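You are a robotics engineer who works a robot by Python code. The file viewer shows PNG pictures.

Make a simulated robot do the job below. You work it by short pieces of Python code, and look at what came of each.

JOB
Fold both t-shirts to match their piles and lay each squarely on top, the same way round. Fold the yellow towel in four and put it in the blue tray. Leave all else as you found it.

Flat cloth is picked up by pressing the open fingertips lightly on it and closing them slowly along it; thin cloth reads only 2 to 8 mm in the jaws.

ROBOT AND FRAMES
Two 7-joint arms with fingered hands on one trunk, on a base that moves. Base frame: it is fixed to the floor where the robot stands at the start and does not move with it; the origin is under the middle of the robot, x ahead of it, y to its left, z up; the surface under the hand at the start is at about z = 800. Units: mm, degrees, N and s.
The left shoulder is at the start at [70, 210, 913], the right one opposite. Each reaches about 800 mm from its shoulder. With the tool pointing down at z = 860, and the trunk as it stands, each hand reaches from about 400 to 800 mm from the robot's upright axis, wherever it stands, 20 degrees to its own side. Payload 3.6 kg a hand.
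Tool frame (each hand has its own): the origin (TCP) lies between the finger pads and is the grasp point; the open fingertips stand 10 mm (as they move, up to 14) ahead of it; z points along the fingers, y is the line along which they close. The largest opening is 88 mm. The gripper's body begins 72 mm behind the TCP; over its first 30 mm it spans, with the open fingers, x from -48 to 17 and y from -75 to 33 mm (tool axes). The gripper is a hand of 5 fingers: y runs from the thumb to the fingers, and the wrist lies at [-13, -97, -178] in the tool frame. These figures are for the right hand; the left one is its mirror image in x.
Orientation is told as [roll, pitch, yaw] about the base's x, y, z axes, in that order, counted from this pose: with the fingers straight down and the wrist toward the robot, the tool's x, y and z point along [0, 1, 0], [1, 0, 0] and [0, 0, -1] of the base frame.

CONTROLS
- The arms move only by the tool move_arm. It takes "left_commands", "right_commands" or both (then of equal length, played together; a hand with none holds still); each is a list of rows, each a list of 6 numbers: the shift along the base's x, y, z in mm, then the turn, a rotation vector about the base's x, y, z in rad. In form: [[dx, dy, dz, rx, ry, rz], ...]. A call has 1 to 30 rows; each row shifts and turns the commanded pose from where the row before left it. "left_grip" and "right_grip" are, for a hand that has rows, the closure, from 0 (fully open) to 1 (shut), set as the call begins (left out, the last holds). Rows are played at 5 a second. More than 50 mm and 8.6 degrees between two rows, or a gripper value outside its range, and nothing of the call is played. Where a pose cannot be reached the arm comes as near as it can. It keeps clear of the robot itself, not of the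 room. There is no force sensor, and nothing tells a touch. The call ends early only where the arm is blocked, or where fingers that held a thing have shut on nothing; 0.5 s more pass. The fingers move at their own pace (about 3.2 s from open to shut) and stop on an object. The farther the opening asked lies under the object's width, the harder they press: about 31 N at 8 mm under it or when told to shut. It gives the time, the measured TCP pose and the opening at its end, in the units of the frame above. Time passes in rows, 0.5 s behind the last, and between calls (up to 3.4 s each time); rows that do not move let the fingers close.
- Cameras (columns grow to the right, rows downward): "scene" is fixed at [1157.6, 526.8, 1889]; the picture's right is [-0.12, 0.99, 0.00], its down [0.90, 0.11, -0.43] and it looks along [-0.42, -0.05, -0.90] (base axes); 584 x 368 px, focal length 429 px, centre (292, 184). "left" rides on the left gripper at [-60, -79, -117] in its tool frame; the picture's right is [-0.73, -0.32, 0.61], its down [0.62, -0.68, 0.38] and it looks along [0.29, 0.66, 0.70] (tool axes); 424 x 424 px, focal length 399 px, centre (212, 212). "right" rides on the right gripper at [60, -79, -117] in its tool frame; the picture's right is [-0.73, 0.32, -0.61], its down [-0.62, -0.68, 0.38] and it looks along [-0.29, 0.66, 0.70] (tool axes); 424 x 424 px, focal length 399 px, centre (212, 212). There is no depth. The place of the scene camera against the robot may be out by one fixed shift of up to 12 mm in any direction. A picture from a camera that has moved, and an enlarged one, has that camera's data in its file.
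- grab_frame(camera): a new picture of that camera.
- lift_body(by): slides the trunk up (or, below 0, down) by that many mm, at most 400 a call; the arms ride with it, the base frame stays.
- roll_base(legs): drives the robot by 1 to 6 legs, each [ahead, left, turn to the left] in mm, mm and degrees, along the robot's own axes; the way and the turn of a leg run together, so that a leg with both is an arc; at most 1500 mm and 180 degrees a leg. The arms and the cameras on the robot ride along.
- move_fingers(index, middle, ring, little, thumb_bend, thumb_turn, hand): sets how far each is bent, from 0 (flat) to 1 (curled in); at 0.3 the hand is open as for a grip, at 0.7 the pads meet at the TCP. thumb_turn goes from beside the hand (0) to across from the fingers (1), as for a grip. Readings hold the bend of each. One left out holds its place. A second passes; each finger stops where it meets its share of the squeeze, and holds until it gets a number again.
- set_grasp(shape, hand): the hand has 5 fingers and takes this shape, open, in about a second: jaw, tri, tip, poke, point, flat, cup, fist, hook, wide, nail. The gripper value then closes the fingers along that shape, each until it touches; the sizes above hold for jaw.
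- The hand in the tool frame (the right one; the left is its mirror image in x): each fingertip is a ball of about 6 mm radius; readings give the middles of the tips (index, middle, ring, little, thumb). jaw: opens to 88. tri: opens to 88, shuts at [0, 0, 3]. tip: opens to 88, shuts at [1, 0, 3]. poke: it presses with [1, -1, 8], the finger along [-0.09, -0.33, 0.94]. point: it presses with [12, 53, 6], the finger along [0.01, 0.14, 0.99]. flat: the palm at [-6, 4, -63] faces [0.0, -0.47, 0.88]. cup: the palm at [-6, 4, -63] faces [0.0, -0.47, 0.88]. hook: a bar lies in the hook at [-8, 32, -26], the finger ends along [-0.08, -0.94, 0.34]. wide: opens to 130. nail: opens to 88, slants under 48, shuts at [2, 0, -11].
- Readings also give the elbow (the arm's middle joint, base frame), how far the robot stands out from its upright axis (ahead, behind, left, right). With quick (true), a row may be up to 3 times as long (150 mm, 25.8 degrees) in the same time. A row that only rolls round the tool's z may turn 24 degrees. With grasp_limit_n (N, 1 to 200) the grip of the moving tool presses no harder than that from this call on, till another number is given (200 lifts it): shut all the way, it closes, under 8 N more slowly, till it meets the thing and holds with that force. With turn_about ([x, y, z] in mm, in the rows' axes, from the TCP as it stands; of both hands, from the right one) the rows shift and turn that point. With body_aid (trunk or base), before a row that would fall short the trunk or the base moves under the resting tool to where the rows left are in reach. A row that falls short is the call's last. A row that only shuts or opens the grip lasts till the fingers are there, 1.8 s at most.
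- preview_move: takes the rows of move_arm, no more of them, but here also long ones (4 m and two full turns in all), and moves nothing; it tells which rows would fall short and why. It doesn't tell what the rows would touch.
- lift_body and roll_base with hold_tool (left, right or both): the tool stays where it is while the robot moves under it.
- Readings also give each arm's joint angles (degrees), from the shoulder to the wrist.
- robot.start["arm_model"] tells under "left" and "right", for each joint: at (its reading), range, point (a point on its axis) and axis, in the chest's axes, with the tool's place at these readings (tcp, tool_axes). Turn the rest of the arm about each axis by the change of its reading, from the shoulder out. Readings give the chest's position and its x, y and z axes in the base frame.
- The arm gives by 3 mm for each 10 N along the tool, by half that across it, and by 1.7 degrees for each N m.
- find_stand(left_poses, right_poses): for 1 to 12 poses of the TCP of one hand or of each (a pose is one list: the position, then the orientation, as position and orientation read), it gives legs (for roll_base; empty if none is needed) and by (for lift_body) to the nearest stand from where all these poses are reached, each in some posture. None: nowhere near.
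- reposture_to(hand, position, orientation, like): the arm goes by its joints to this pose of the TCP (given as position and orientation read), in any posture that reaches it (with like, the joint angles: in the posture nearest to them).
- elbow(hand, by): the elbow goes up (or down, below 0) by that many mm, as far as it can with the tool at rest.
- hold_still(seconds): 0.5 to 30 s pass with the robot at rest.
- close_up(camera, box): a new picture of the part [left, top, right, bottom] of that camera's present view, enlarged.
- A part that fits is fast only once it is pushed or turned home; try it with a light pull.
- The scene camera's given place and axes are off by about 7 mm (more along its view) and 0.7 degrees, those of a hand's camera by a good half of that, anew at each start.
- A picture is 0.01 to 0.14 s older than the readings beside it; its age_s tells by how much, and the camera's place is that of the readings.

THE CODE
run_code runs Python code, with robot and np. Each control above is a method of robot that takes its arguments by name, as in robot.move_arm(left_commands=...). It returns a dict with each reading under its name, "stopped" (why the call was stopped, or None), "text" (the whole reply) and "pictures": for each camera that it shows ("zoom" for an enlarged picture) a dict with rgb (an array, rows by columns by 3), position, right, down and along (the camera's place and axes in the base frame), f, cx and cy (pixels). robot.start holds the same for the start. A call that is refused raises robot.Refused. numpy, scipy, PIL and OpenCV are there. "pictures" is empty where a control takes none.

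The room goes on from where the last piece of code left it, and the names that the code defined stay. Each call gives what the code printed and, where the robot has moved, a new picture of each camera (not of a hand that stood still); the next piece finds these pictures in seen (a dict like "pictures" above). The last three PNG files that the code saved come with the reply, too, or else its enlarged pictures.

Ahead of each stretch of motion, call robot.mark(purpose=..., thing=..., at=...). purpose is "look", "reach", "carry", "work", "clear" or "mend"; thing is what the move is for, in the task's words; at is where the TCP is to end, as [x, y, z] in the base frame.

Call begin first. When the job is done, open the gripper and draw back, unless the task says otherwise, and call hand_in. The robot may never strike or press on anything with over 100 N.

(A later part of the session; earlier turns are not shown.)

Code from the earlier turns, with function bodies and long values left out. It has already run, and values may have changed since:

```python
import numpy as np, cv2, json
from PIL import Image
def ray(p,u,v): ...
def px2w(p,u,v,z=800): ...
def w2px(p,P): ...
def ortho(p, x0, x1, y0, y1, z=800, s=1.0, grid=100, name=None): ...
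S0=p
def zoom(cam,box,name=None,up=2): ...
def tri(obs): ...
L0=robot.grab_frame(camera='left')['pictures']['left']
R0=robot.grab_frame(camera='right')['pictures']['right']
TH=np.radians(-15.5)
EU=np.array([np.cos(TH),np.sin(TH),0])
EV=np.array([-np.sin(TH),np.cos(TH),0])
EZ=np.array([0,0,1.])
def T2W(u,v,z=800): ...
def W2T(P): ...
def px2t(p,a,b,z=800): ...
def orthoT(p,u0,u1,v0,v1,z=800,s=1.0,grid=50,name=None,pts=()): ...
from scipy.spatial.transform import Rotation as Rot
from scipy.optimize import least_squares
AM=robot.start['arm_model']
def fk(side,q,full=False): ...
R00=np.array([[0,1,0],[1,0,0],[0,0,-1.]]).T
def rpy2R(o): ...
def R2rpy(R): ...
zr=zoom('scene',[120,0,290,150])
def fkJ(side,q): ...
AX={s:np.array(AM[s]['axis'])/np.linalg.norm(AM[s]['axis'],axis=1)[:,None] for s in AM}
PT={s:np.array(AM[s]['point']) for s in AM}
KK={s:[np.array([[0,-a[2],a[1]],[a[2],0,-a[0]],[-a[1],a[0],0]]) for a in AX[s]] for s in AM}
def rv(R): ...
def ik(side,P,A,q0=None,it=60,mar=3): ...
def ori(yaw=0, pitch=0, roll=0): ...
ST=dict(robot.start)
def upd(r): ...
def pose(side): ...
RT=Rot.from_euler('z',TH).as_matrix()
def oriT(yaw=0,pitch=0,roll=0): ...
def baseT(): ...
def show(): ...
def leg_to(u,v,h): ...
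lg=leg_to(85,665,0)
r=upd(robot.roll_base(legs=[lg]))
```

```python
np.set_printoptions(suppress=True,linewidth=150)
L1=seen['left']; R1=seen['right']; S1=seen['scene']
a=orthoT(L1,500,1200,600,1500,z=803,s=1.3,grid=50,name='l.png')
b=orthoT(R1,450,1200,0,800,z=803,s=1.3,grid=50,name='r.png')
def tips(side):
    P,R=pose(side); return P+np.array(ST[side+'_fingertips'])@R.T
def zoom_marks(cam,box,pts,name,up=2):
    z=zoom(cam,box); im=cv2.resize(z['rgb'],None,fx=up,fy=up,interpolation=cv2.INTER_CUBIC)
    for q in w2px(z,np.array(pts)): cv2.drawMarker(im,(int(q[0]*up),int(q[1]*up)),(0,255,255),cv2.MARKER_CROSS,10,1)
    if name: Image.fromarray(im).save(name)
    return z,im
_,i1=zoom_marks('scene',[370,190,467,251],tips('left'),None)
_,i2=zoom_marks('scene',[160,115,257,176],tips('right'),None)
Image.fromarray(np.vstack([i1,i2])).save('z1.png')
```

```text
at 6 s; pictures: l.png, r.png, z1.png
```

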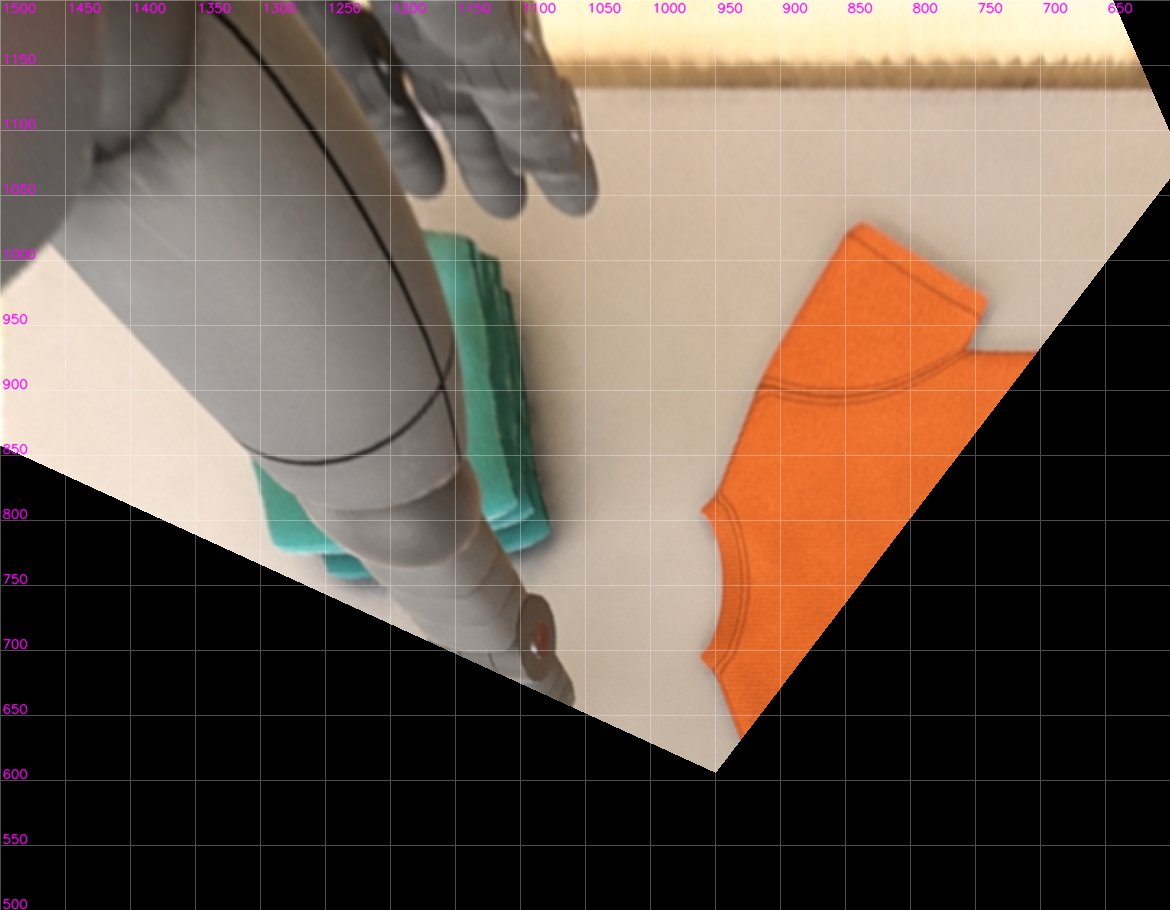

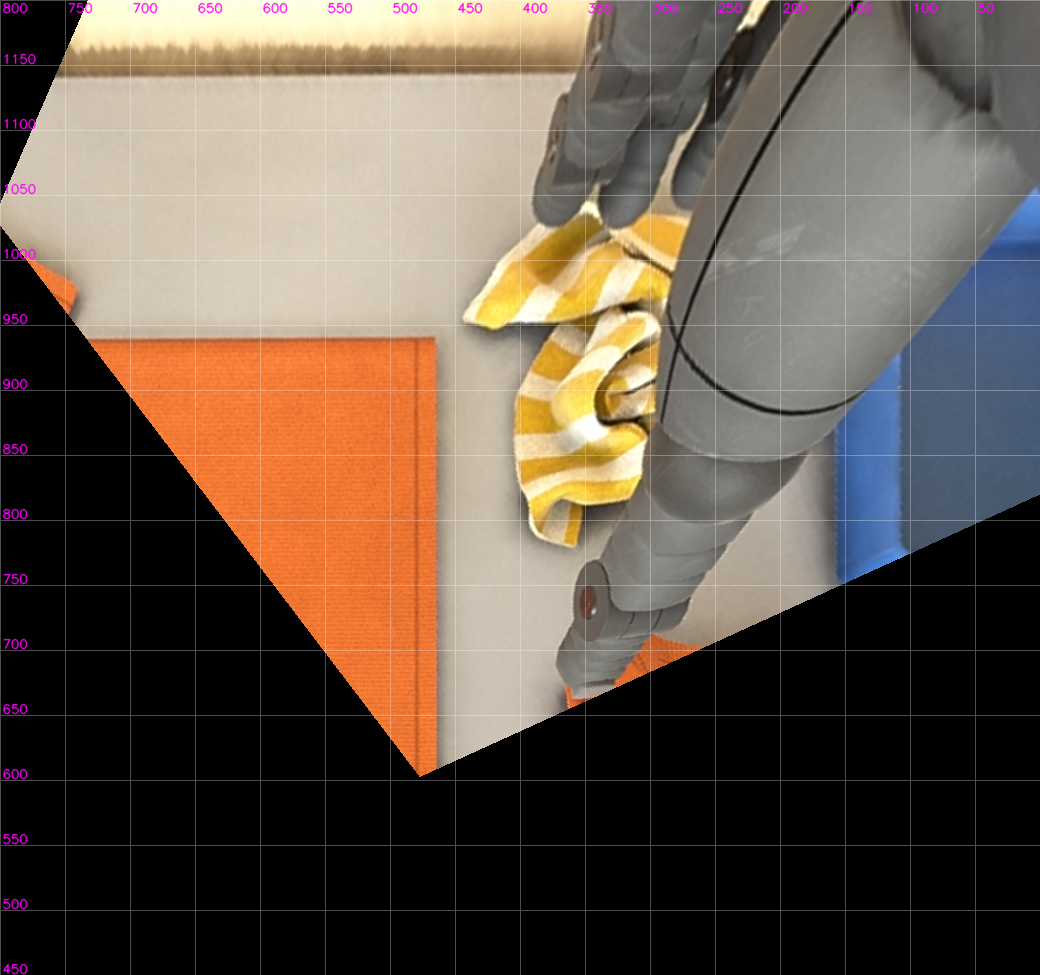

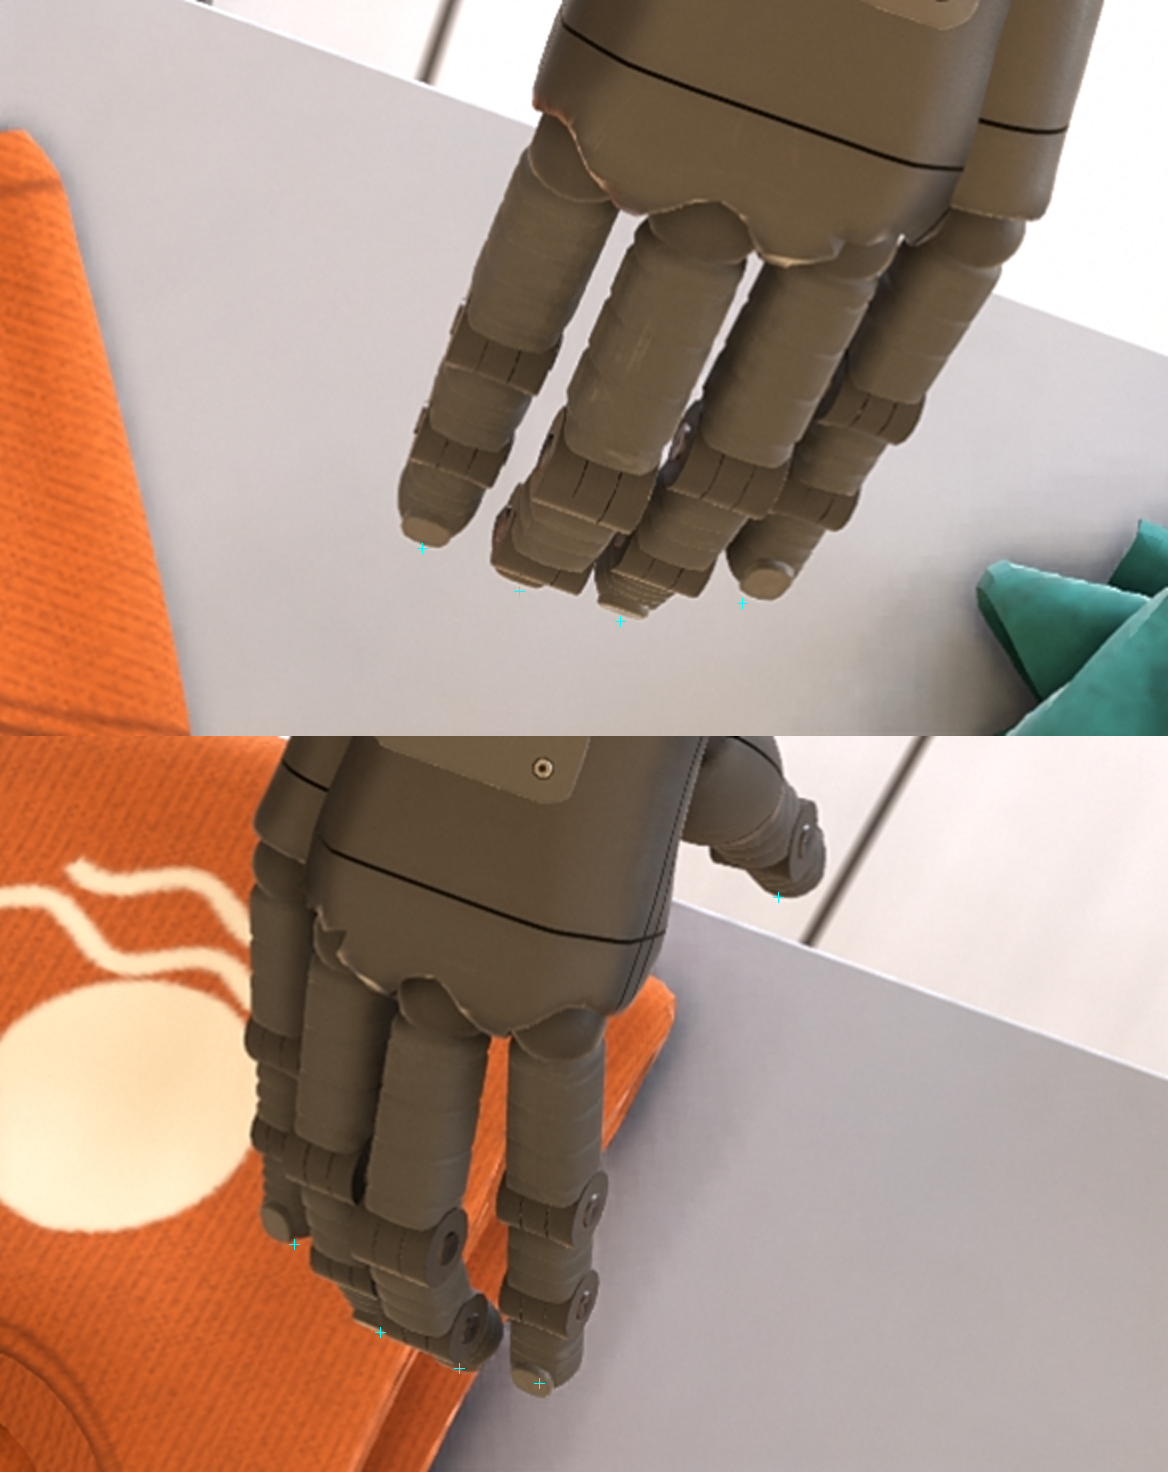

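```python
SC_OFF=5*EU-2*EV
def fix(p,cam='scene'):
    if cam=='scene' and not p.get('fixed'):
        p=dict(p); p['position']=p['position']+SC_OFF; p['fixed']=True
    return p
_zoom0=zoom
def zoom(cam,box,name=None,up=2): return fix(_zoom0(cam,box,name,up),cam)
def grab(cam): return fix(robot.grab_frame(camera=cam)['pictures'][cam],cam)
CMD={s:pose(s) for s in('left','right')}
def sync(*sides):
    for s in (sides or ('left','right')): CMD[s]=pose(s)
from scipy.interpolate import PchipInterpolator, CubicSpline
def plan(paths,speed=170,wspeed=35,n=None,ease=True,smooth=True):
    """paths: {side:[(PT,R),...]} table-frame points with world rotations; equal number of waypoints. Returns {side:[(Pworld,R)]}"""
    full={s:[CMD[s]]+[(T2W(*w[0]),w[1]) for w in ws] for s,ws in paths.items()}
    m=len(next(iter(full.values())))
    seg=np.zeros(m-1)
    for s,ws in full.items():
        for i in range(m-1):
            seg[i]=max(seg[i],np.linalg.norm(ws[i+1][0]-ws[i][0])/speed,np.degrees(np.linalg.norm(rv(ws[i+1][1]@ws[i][1].T)))/wspeed,1e-3)
    tt=np.r_[0,np.cumsum(seg)]
    N=n or max(1,int(np.ceil(tt[-1]*5*(1.15 if ease else 1))))
    while True:
        x=np.arange(1,N+1)/N
        if ease and N>3:
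            k=min(2,N//3); w=np.ones(N)
            for j in range(k): w[j]=w[N-1-j]=(j+1)/(k+1)
            x=np.cumsum(w)/w.sum()
        out={}; ok=True
        for s,ws in full.items():
            Ps=np.array([w[0] for w in ws])
            if m>2 and smooth: pp=PchipInterpolator(tt,W2T(Ps))(x*tt[-1]); pp=np.array([T2W(*q) for q in pp])
            else: pp=np.stack([np.interp(x*tt[-1],tt,Ps[:,j]) for j in range(3)],1)
            Rs=[]
            for t in x*tt[-1]:
                i=min(np.searchsorted(tt,t,side='right')-1,m-2); f=(t-tt[i])/(tt[i+1]-tt[i])
                Rs.append(Rot.from_rotvec(f*rv(ws[i+1][1]@ws[i][1].T)).as_matrix()@ws[i][1])
            out[s]=list(zip(pp,Rs))
            rw=np.array(rows_of(s,out[s]))
            if np.linalg.norm(rw[:,:3],axis=1).max()>49 or np.degrees(np.linalg.norm(rw[:,3:],axis=1).max())>8.4: ok=False
        if ok: return out
        N+=1
def rows_of(s,seq,start=None):
    P,R=start or CMD[s]; rows=[]
    for p,r in seq:
        rows.append([float(a) for a in np.r_[p-P,rv(r@R.T)]]); P,R=p,r
    return rows
def preview(out):
    kw={s+'_commands':rows_of(s,q)[:30] for s,q in out.items()}
    r=robot.preview_move(**kw); print(r['text']); return r
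def play(out,grip=None,**extra):
    N=len(next(iter(out.values()))); r=None
    for a in range(0,N,30):
        kw={s+'_commands':rows_of(s,q[a:a+30]) for s,q in out.items()}
        if grip and a==0:
            for s,g in grip.items(): kw[s+'_grip']=g
        r=upd(robot.move_arm(**kw,**extra))
        for s,q in out.items(): CMD[s]=q[a:a+30][-1]
        err={s:(W2T(pose(s)[0]-CMD[s][0])).round(1) for s in out}
        if r.get('stopped') or max(np.linalg.norm(e) for e in err.values())>12:
            print('!! off',err,r['text'][:600]); return r
    print('err',err,'open',[ST[s+'_opening'] for s in out])
    return r
def go(paths,grip=None,speed=170,wspeed=35,n=None,ease=True,smooth=True,**extra):
    return play(plan(paths,speed,wspeed,n,ease,smooth),grip,**extra)
def mark(purpose,thing,PT): robot.mark(purpose=purpose,thing=thing,at=[float(a) for a in T2W(*PT)])
out=plan({'left':[((502,835,850),oriT(0))],'right':[((597,488,850),oriT(0))]},speed=200)
preview(out)
```

```text
every row is in reach
left fingertips at the last pose, as now bent (base frame): [[752.0, 654.0, 849.0], [757.0, 667.0, 848.0], [761.0, 680.0, 851.0], [762.0, 693.0, 867.0], [658.0, 685.0, 849.0]]
right fingertips at the last pose, as now bent (base frame): [[753.0, 304.0, 848.0], [751.0, 290.0, 847.0], [747.0, 276.0, 850.0], [742.0, 264.0, 866.0], [657.0, 325.0, 849.0]]
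at 6 s; pictures: scene
```

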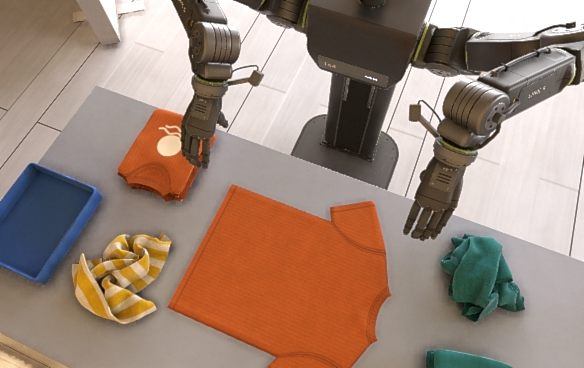

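```python
out=plan({'left':[((502,835,830),oriT(0))],'right':[((597,488,830),oriT(0))]},speed=200)
mark('reach','orange t-shirt',(502,835,812))
r=play(out,grip={'left':0.55,'right':0.55}); show()
print(ST['left_fingertips'],ST['right_fingertips'],ST['left_bend'])
```

```text
err {'left': array([-0.3,  0.5,  0. ]), 'right': array([-0.4,  1.7,  1. ])} open [39.4, 39.2]
left T [501.7 835.5 830. ] rpyT [ 0.1  0.2 -0.1] open 39.4 q [112, 50, -132, 141, 39, -69, 106]
right T [596.6 489.7 831. ] rpyT [-0.   0.1 -0. ] open 39.2 q [106, 52, -123, 122, 47, -59, 87]
base [ 91.4 670.5  -0.1] chest z 1081.5 t 10.3
[[-5.4, 26.2, 3.8], [9.0, 24.4, 3.1], [23.0, 26.0, -0.7], [35.2, 27.3, -9.5], [-0.3, -25.9, 3.4]] [[5.1, 26.1, 3.5], [-8.7, 24.8, 2.7], [-23.2, 26.3, 0.3], [-36.3, 28.1, -10.4], [-0.3, -26.2, 2.7]] [0.52, 0.53, 0.52, 0.52, 0.52, 1.0]
at 10 s; pictures: scene, right, left
```

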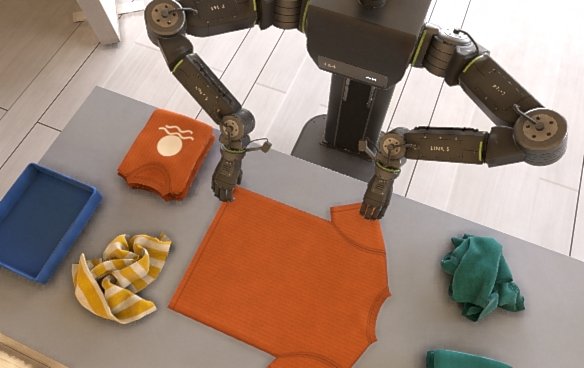

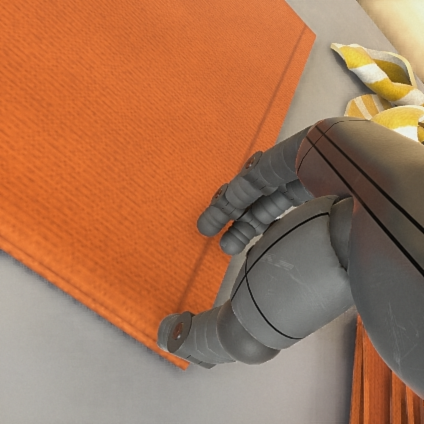

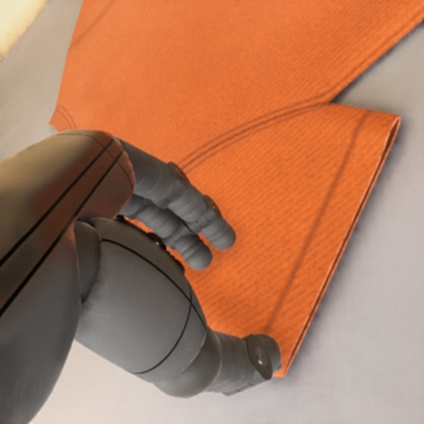

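```python
def handview(side,name=None,up=3,zdrop=803):
    p=grab(side); im=cv2.resize(p['rgb'],None,fx=up,fy=up,interpolation=cv2.INTER_CUBIC)
    T=tips(side)
    for q in w2px(p,T): cv2.drawMarker(im,(int(q[0]*up),int(q[1]*up)),(0,255,255),cv2.MARKER_CROSS,10,1)
    if zdrop:
        T2=T.copy(); T2[:,2]=zdrop
        for q in w2px(p,T2): cv2.circle(im,(int(q[0]*up),int(q[1]*up)),6,(0,0,255),2)
    if name: Image.fromarray(im).save(name)
    return p,im
L2,_=handview('left','l.png'); R2,_=handview('right','r.png')
```

```text
at 10 s; pictures: l.png, r.png
```

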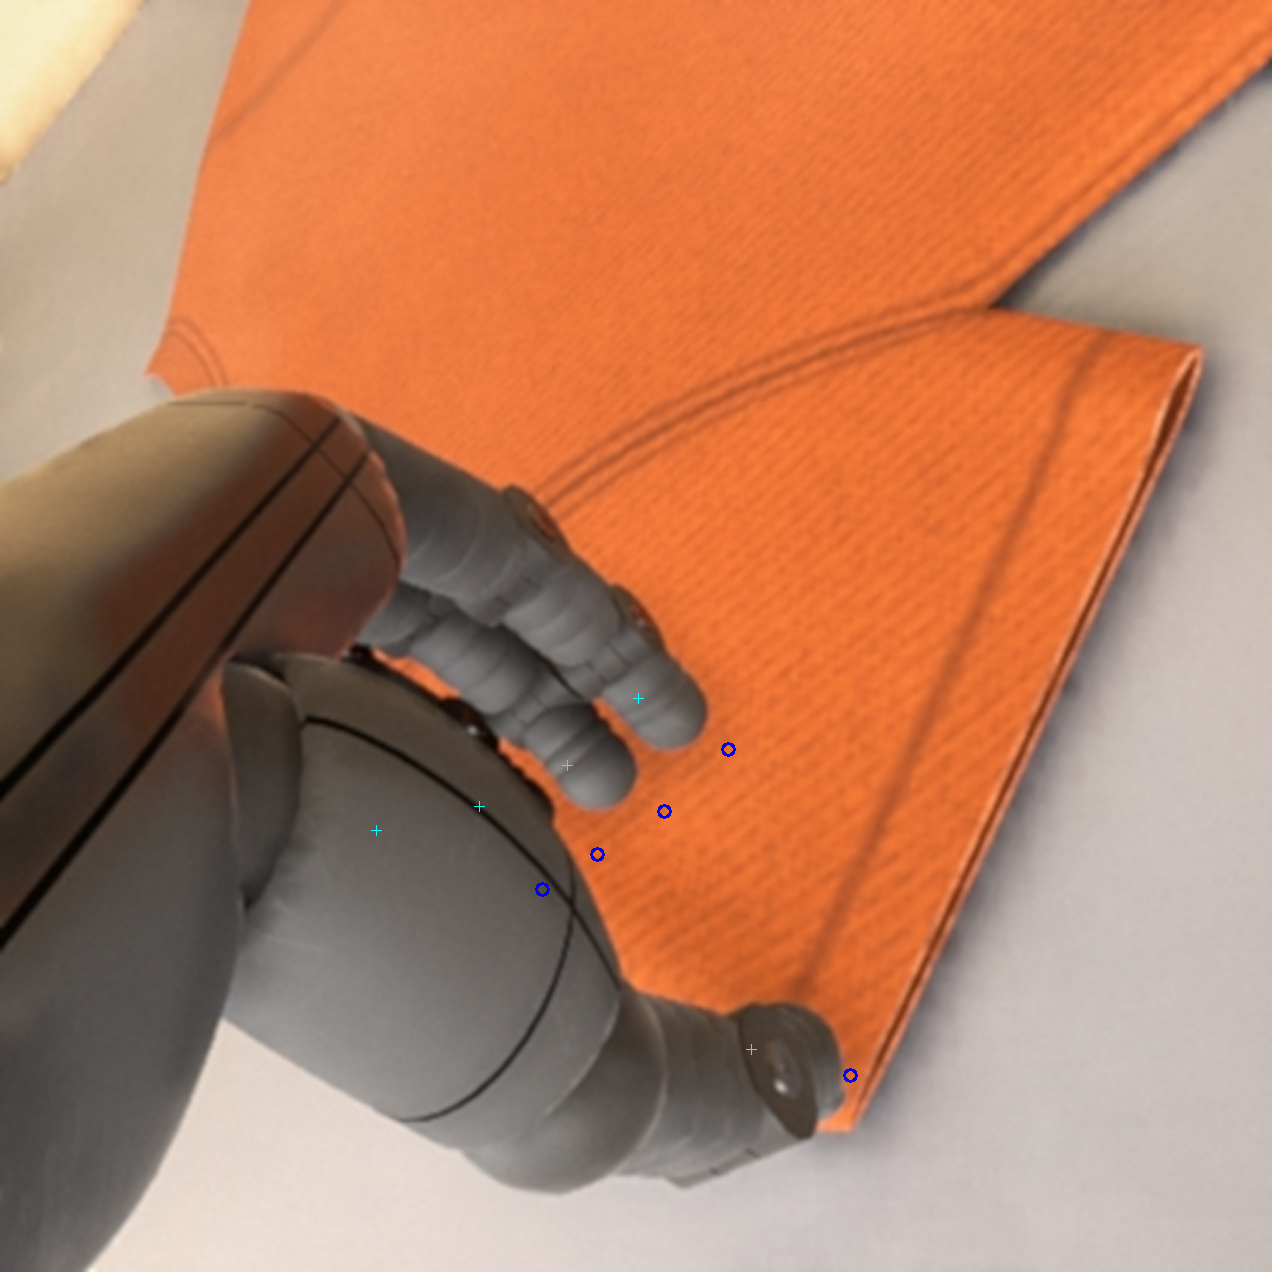

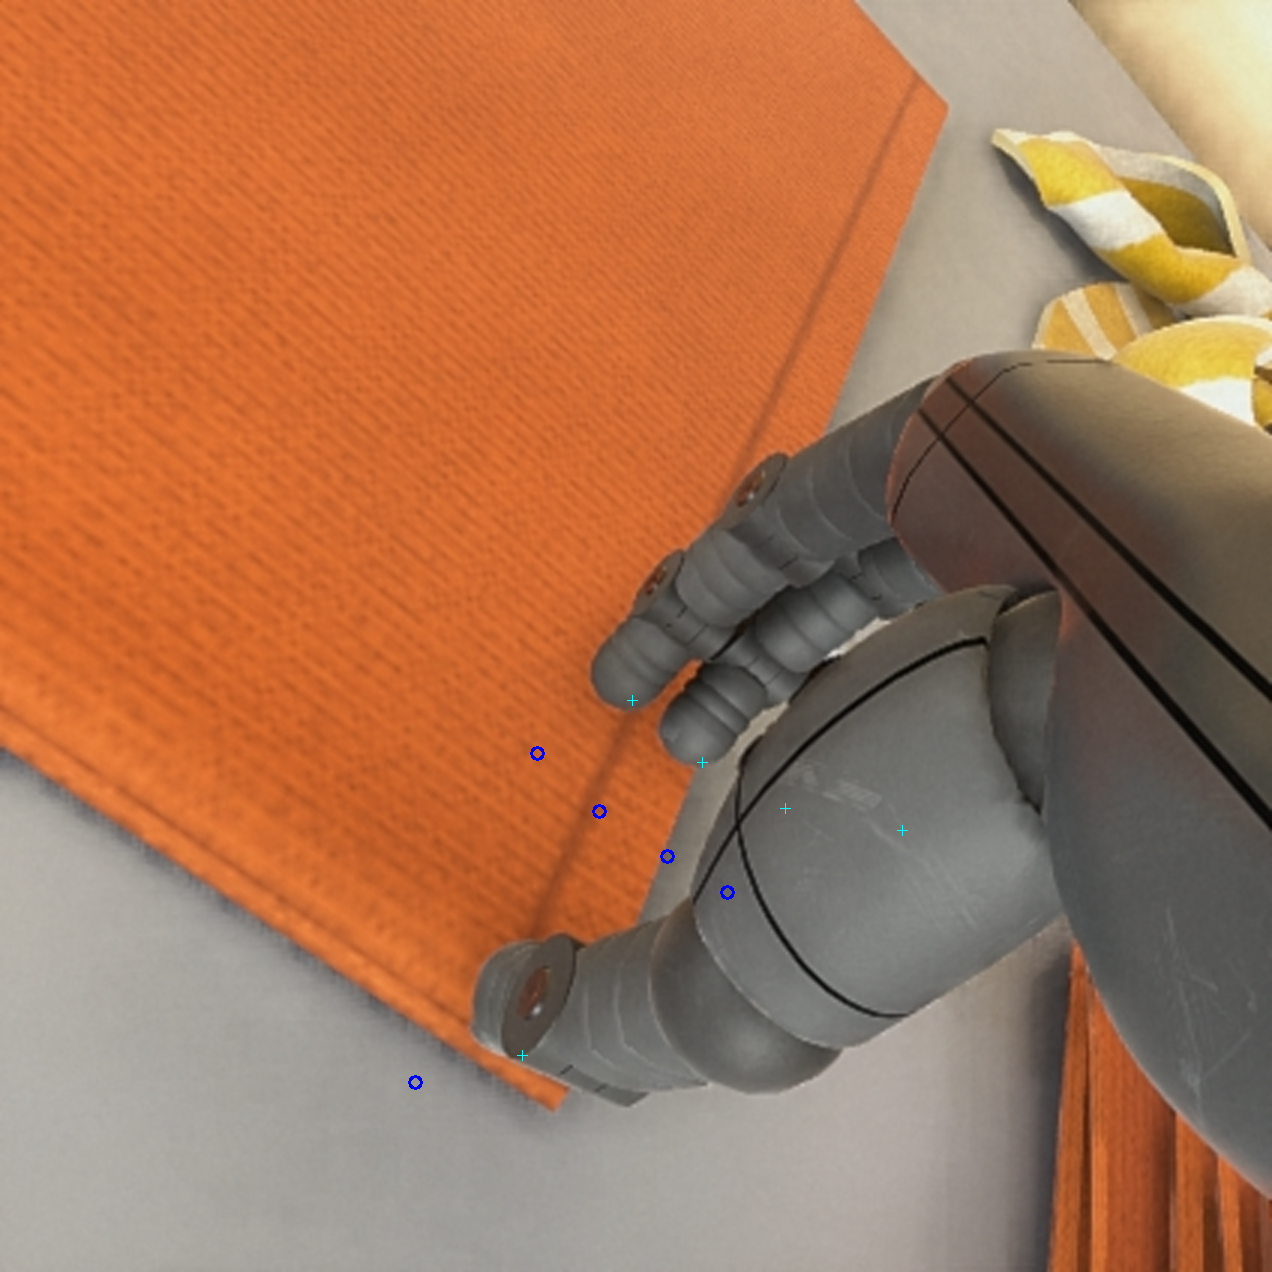

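```python
def toolR_from_cam(p,side):
    # tool rotation from the told camera axes
    sg=1 if side=='right' else -1
    C=np.array([[-0.73,0.32*sg,-0.61*sg],[-0.62*sg,-0.68,0.38],[-0.29*sg,0.66,0.70]]).T
    return C
def adj(p,x):
    B=np.stack([p['right'],p['down'],p['along']],1)
    q=dict(p); q['position']=p['position']+B@x[:3]
    B2=B@Rot.from_rotvec(np.radians(x[3:])).as_matrix()
    q['right'],q['down'],q['along']=B2.T
    return q
TL2=tips('left'); TR2=tips('right')
TL0=np.array(robot.start['left_position'])+np.array(robot.start['left_fingertips'])@rpy2R(robot.start['left_orientation']).T
TR0=np.array(robot.start['right_position'])+np.array(robot.start['right_fingertips'])@rpy2R(robot.start['right_orientation']).T
known=[('left',L0,TL0[0],617,598),('left',L0,TL0[1],553,657),('left',L0,TL0[2],478,697),
('left',L2,TL2[0],668,710),('left',L2,TL2[1],596,770),
('right',R0,TR0[0],675,565),('right',R0,TR0[1],737,622),('right',R2,TR2[0],628,673),('right',R2,TR2[1],697,728)]
obsP={'hf':[('left',L0,659,163),('right',R1,157*3,195*3),('right',R2,948,108),('scene',S0,503,918)],
'hn':[('left',L0,790,805),('right',R2,555,1108),('scene',S0,697,552)],
'sl':[('left',L0,260,1115),('left',L2,1202,350),('scene',S0,992,622)],
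'ap':[('left',L0,248,1033),('left',L2,990,305),('scene',S0,992,662)],
'cf':[('left',L1,318*3,275*3),('left',L2,147,372),('scene',S0,1131,1020)],
'cn':[('left',L1,364*3,350*3),('scene',S0,1174,885)],
'sf':[('left',L1,383*3,103*3),('right',R1,15*3,52*3)],
'st':[('left',L2,852,1130),('scene',S0,1117,604)]}
names=list(obsP); ci={'left':0,'right':1,'scene':2}
x0=np.r_[np.zeros(18),803,np.concatenate([px2w(o[0][1],o[0][2]/3,o[0][3]/3,803)[:2] for o in obsP.values()])]
def res(x):
    c=x[:18].reshape(3,6); r=[]
    for s,p,P,a,b in known: r+=list((w2px(adj(p,c[ci[s]]),P)-[a/3,b/3])/2.0)
    for i,nm in enumerate(names):
        P=np.r_[x[19+2*i:21+2*i],x[18]]
        for s,p,a,b in obsP[nm]: r+=list((w2px(adj(p,c[ci[s]]),P)-[a/3,b/3])/(0.7 if s=='scene' else 1.5))
    r+=list(c[0]/[3,3,3,.4,.4,.4])+list(c[1]/[3,3,3,.4,.4,.4])+list(c[2]/[8,8,10,.6,.6,.6])
    return np.array(r)
sol=least_squares(res,x0); x=sol.x
print(x[:18].reshape(3,6).round(2),x[18],np.abs(sol.fun).max(),np.sqrt(np.mean(sol.fun**2)))
print('sd z',np.sqrt(np.linalg.inv(sol.jac.T@sol.jac)[18,18]))
for i,nm in enumerate(names): print(nm,W2T(np.r_[x[19+2*i:21+2*i],x[18]]).round(1))
```

```text
[[-4.67 -1.02 -1.99  0.14 -0.04  0.08]
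 [ 0.79  3.86 -3.71 -0.14  0.04  0.21]
 [-2.56  4.38  0.16 -0.25 -0.12  0.07]] 801.5755553977333 1.555501942099777 0.5183266373504672
sd z 1.3612472044121997
hf [935.  463.1 801.6]
hn [573.8 465.5 801.6]
sl [535.9 743.4 801.6]
ap [571.2 758.1 801.6]
cf [813.4 963.3 801.6]
cn [698.8 964.6 801.6]
sf [975.6 738.1 801.6]
st [473.5 843.2 801.6]
at 10 s; pictures: none, as the robot has not moved
```

```python
CAL={s:x[:18].reshape(3,6)[ci[s]].copy() for s in ci}
def fix(p,cam='scene'):
    if p.get('fixed'): return p
    p=adj(p,CAL[cam]); p['fixed']=True; return p
r=go({'left':[((508,835,818),oriT(0)),((508,835,809.5),oriT(0))],'right':[((603,487,818),oriT(0)),((603,487,809),oriT(0))]},speed=40); show()
print(ST['left_fingertips'],ST['right_fingertips'],ST['left_bend'])
print(tips('left')[:,2],tips('right')[:,2])
```

```text
err {'left': array([-1.1,  0.3,  1.5]), 'right': array([-0.9,  0.9,  2.2])} open [39.6, 39.2]
left T [506.9 835.3 811. ] rpyT [ 0.1  0.1 -0.1] open 39.6 q [109, 48, -133, 139, 35, -68, 107]
right T [602.1 487.9 811.2] rpyT [0. 0. 0.] open 39.2 q [103, 51, -124, 119, 44, -57, 88]
base [ 91.4 670.5  -0.1] chest z 1081.9 t 11.6
[[-5.4, 26.2, 3.8], [9.0, 24.4, 3.1], [23.0, 26.0, -0.7], [35.2, 27.3, -9.5], [0.1, -26.3, 1.1]] [[5.1, 26.1, 3.5], [-8.7, 24.8, 2.7], [-23.2, 26.3, 0.3], [-36.3, 28.1, -10.4], [-0.3, -26.2, 2.7]] [0.52, 0.53, 0.52, 0.52, 0.52, 1.0]
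[807.14485921 807.87313136 811.69476182 820.51375906 809.94608002] [807.7 808.5 810.9 821.6 808.5]
at 12 s; pictures: scene, right, left
```

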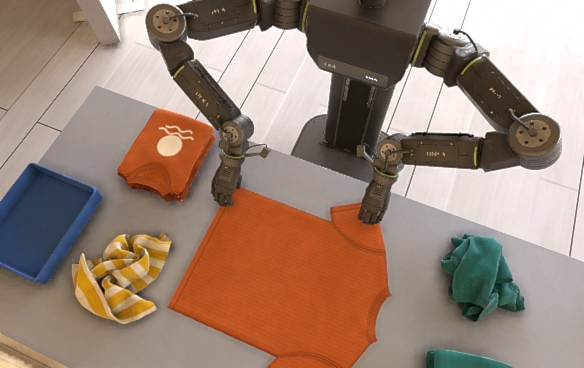

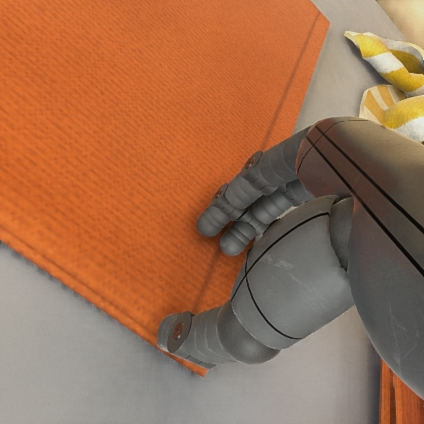

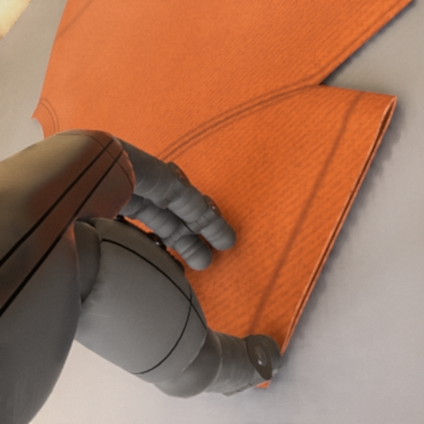

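```python
def pinch(sides,shift=None,dz=-1.0,nmove=7,nstill=3,**extra):
    out={}
    for s in sides:
        P,R=CMD[s]; sh=(shift or {}).get(s,0)*R[:,1]; sh=sh-np.array([0,0,sh[2]])
        d=dz[s] if isinstance(dz,dict) else dz
        out[s]=[(P+sh*min(1,(i+1)/nmove)+EZ*d,R) for i in range(nmove+nstill)]
    return play(out,grip={s:1.0 for s in sides},**extra)
mark('work','orange t-shirt',(523,835,809))
r=pinch(['left','right'],{'left':15,'right':15},dz={'left':-0.5,'right':-1.5}); show()
print(ST['left_fingertips'],ST['right_fingertips'],ST['left_bend'])
print(r['text'][:200])
def both(name='h.png',up=2):
    ims=[cv2.resize(grab(s)['rgb'],None,fx=up,fy=up,interpolation=cv2.INTER_CUBIC) for s in('left','right')]
    Image.fromarray(np.hstack(ims)).save(name)
both()
```

```text
err {'left': array([-1. , -0.1,  2.5]), 'right': array([-0.7,  1.3,  4.5])} open [0.0, 0.0]
left T [522.  834.9 811.5] rpyT [-0.   0.1 -0. ] open 0.0 q [106, 49, -129, 136, 37, -67, 103]
right T [617.3 488.3 812. ] rpyT [ 0.1  0.  -0. ] open 0.0 q [102, 49, -123, 115, 46, -55, 86]
base [ 91.4 670.5  -0.1] chest z 1082.5 t 14.1
[[-6.4, 3.4, 3.3], [9.2, 2.0, 4.4], [22.7, -2.1, -0.3], [35.7, -0.9, -10.9], [0.3, -8.1, 2.5]] [[5.3, 3.3, 3.8], [-8.0, 2.8, 4.5], [-23.4, -1.9, 0.2], [-34.7, -1.2, -11.3], [0.4, -7.5, 3.3]] [0.68, 0.71, 0.72, 0.72, 0.7, 1.0]
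time_s: 14.1
left_position: [726.1, 665.0, 811.5]
left_orientation: [0.0, 0.1, -15.5]
left_opening: 0.0
left_shape: jaw
left_bend: [0.68, 0.71, 0.72, 0.72, 0.7, 1.0]
left_fingertips: [[-6.4, 3.4, 3.3]
at 14 s; pictures: scene, right, left, h.png
```

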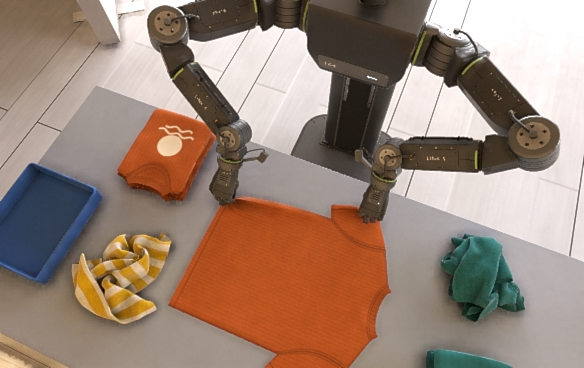

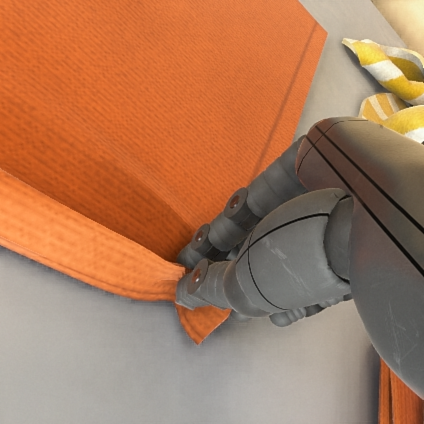

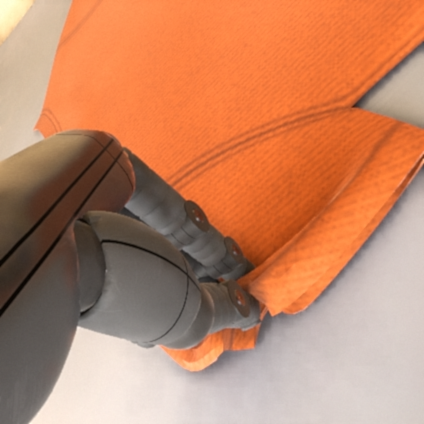

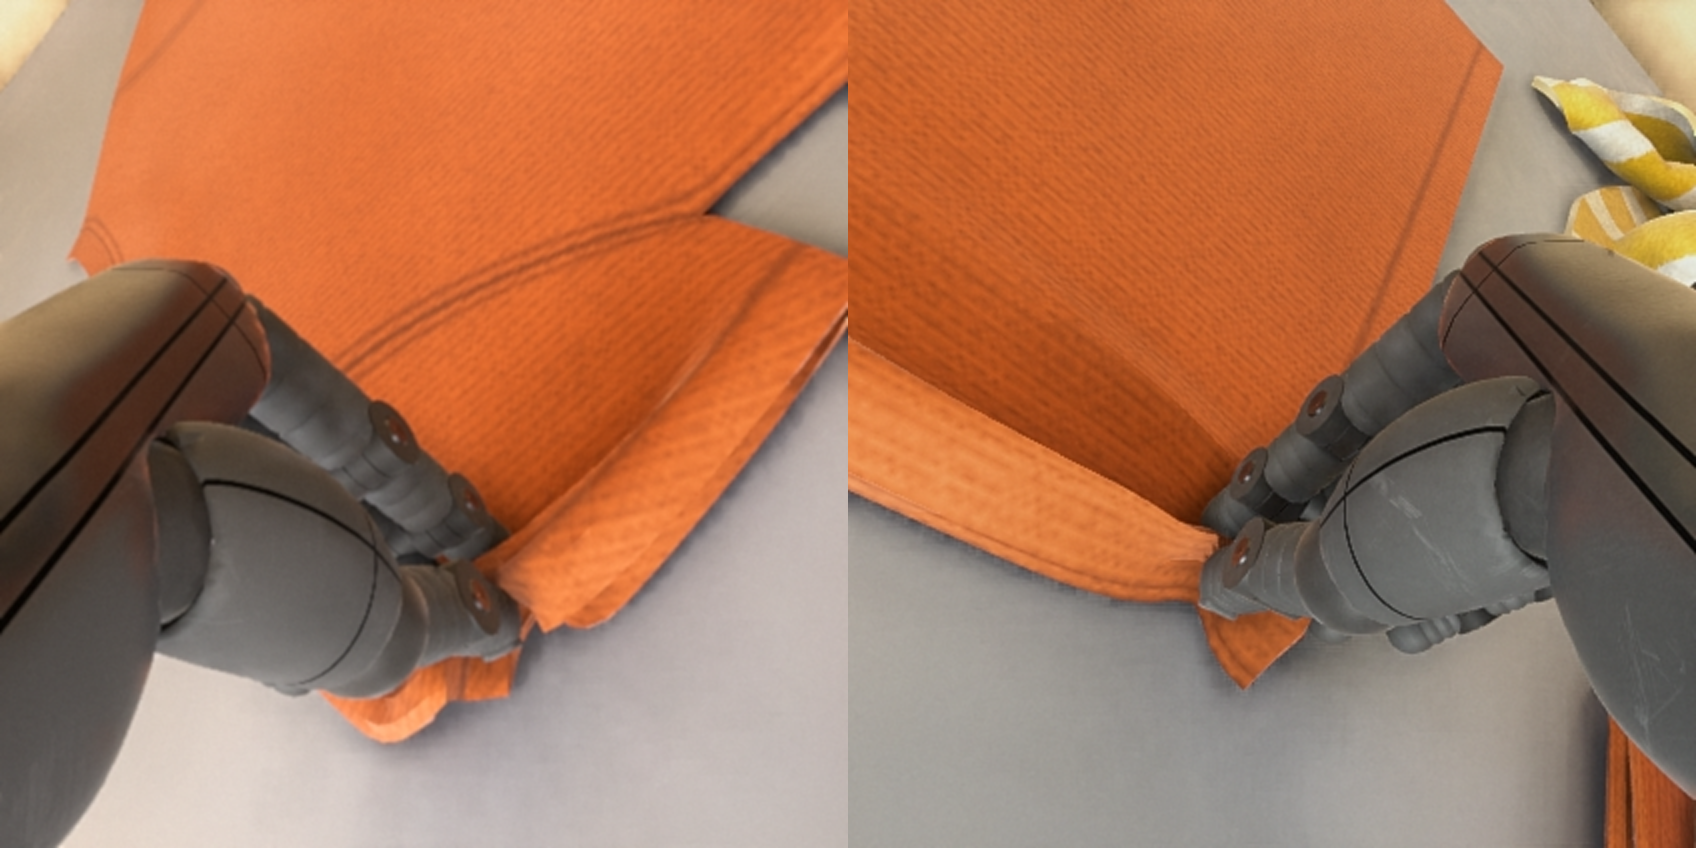

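```python
mark('work','orange t-shirt',(790,835,822))
r=go({'left':[((545,835,865),oriT(0)),((600,835,910),oriT(0)),((665,835,925),oriT(0))],
      'right':[((625,487,826),oriT(0)),((643,487,838),oriT(0)),((665,487,843),oriT(0))]},speed=120); show()
def sc(box=(140,150,470,358),name='z1.png',up=3): return zoom('scene',box,name,up)
sc();
```

```text
err {'left': array([-0.4,  0.3,  0.1]), 'right': array([-0.5,  1. ,  0.7])} open [0.0, 0.0]
left T [664.6 835.3 925.1] rpyT [-0.1 -0.1  0. ] open 0.0 q [116, 42, -120, 107, 68, -58, 74]
right T [664.5 488.  843.7] rpyT [ 0.   0.2 -0. ] open 0.0 q [105, 45, -121, 106, 56, -52, 77]
base [ 91.4 670.5  -0.1] chest z 1083.5 t 16.9
at 18 s; pictures: scene, right, left, z1.png
```

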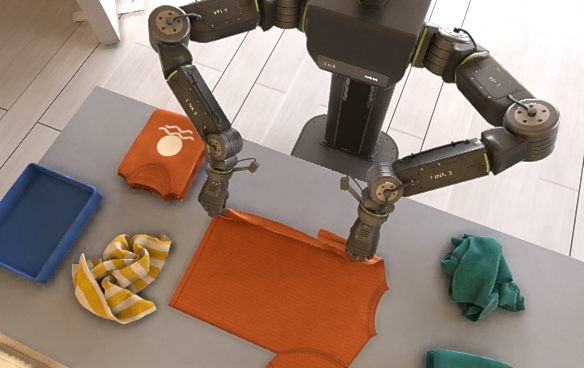

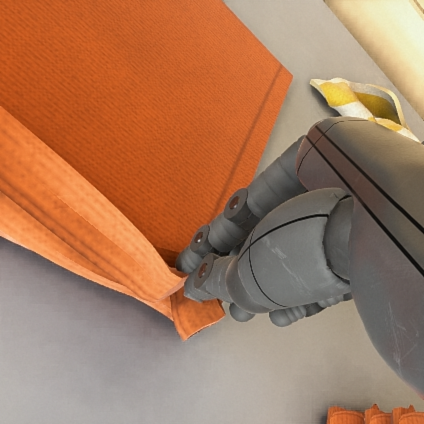

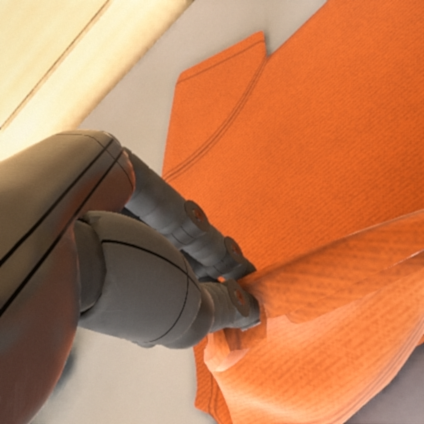

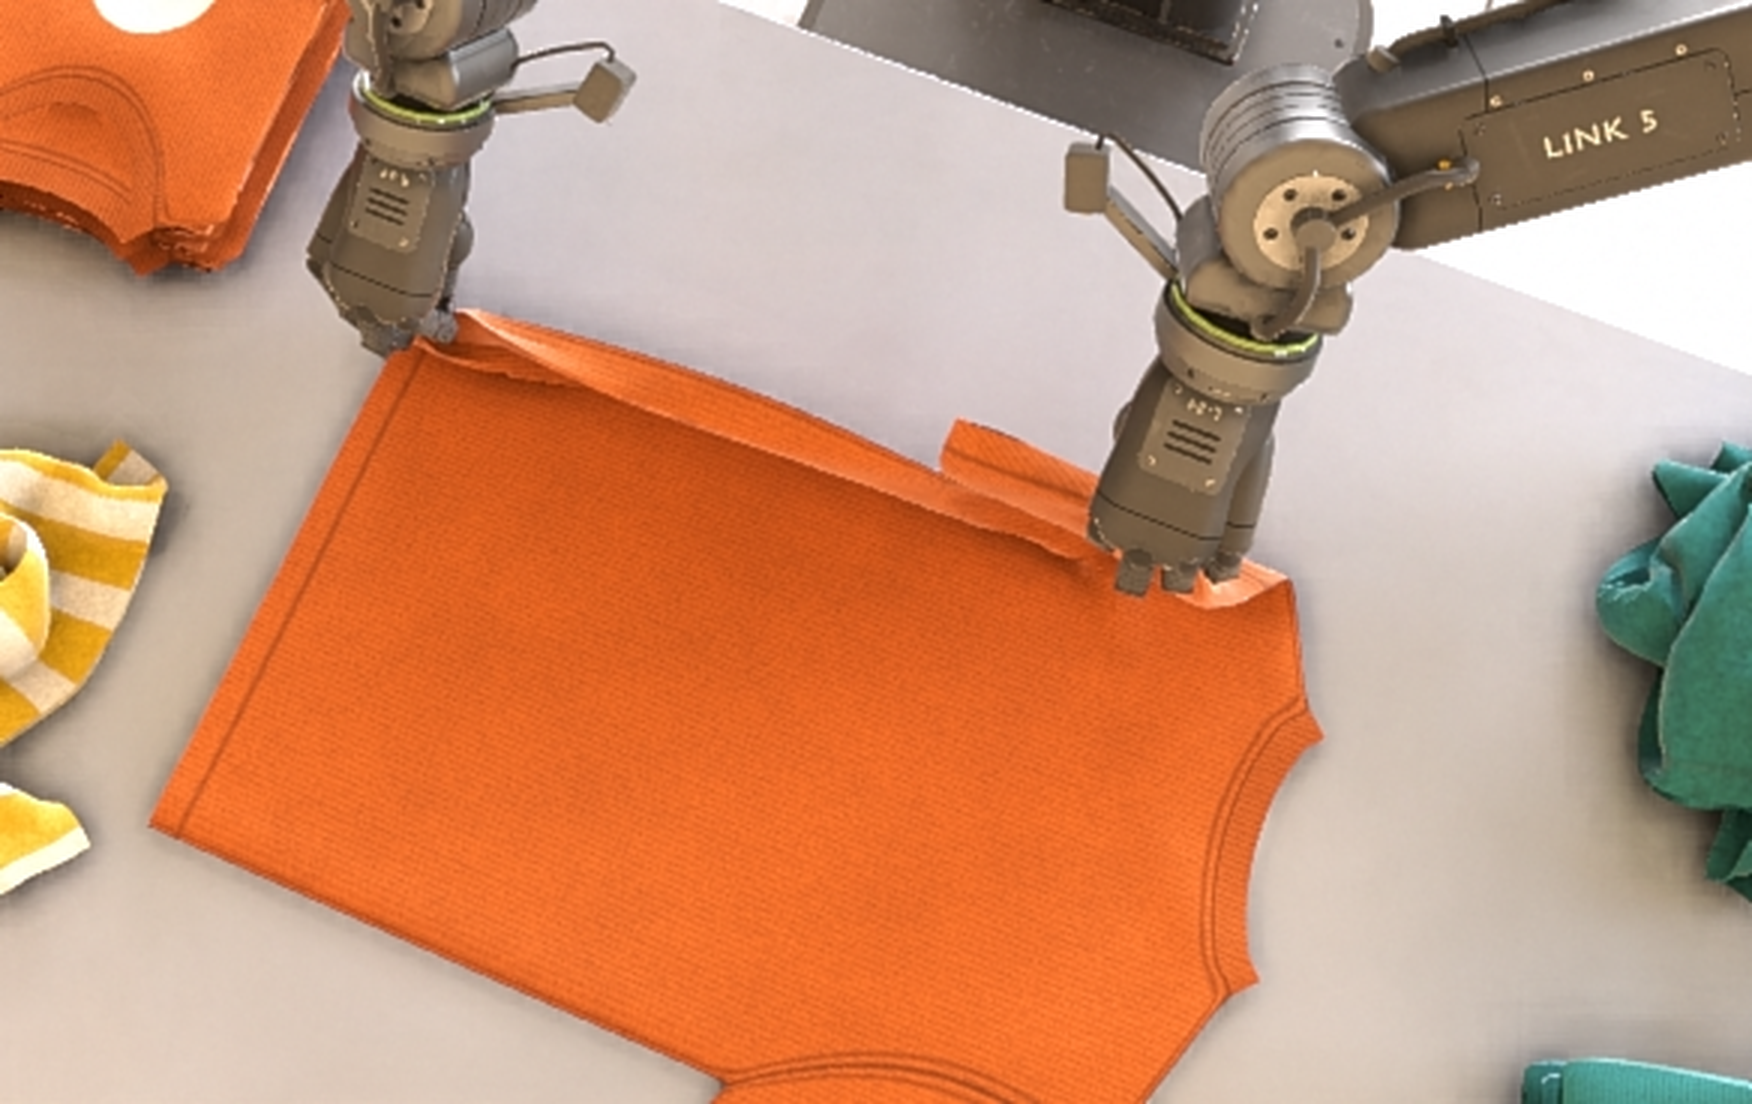

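```python
out=plan({'left':[((735,835,900),oriT(0)),((795,835,828),oriT(0))],
      'right':[((688,487,838),oriT(0)),((710,487,824),oriT(0))]},speed=120)
r=play(out); show()
def top(u0=500,u1=1060,v0=400,v1=1050,z=808,s=1.8,name='o.png',grid=50,pts=()):
    C=np.array([T2W(u,v,z) for u in(u0,u1) for v in(v0,v1)])
    S=fix(S0); q=w2px(S,C)
    box=[max(0,q[:,0].min()),max(0,q[:,1].min()),min(584,q[:,0].max()),min(368,q[:,1].max())]
    zs=[zoom('scene',box)]
    # sharper tiles
    w=box[2]-box[0]; h=box[3]-box[1]
    if w>200:
        for a in (box[0],box[0]+w/2-4):
            for b in (box[1],box[1]+h/2-4):
                zs.append(zoom('scene',[a,b,min(584,a+w/2+4),min(368,b+h/2+4)]))
    return orthoT(zs,u0,u1,v0,v1,z=z,s=s,grid=grid,name=name,pts=pts)
top(); both()
```

```text
err {'left': array([-0.4,  0.5,  0.1]), 'right': array([-0. ,  0.7,  1. ])} open [0.0, 0.0]
left T [794.6 835.5 828.1] rpyT [-0.1 -0.1 -0.1] open 0.0 q [96, 24, -119, 64, 76, -42, 54]
right T [710.  487.7 825. ] rpyT [-0.   0.2 -0.1] open 0.0 q [101, 40, -120, 93, 60, -48, 71]
base [ 91.4 670.5  -0.1] chest z 1082.9 t 20.0
at 20 s; pictures: scene, right, left, o.png, h.png
```

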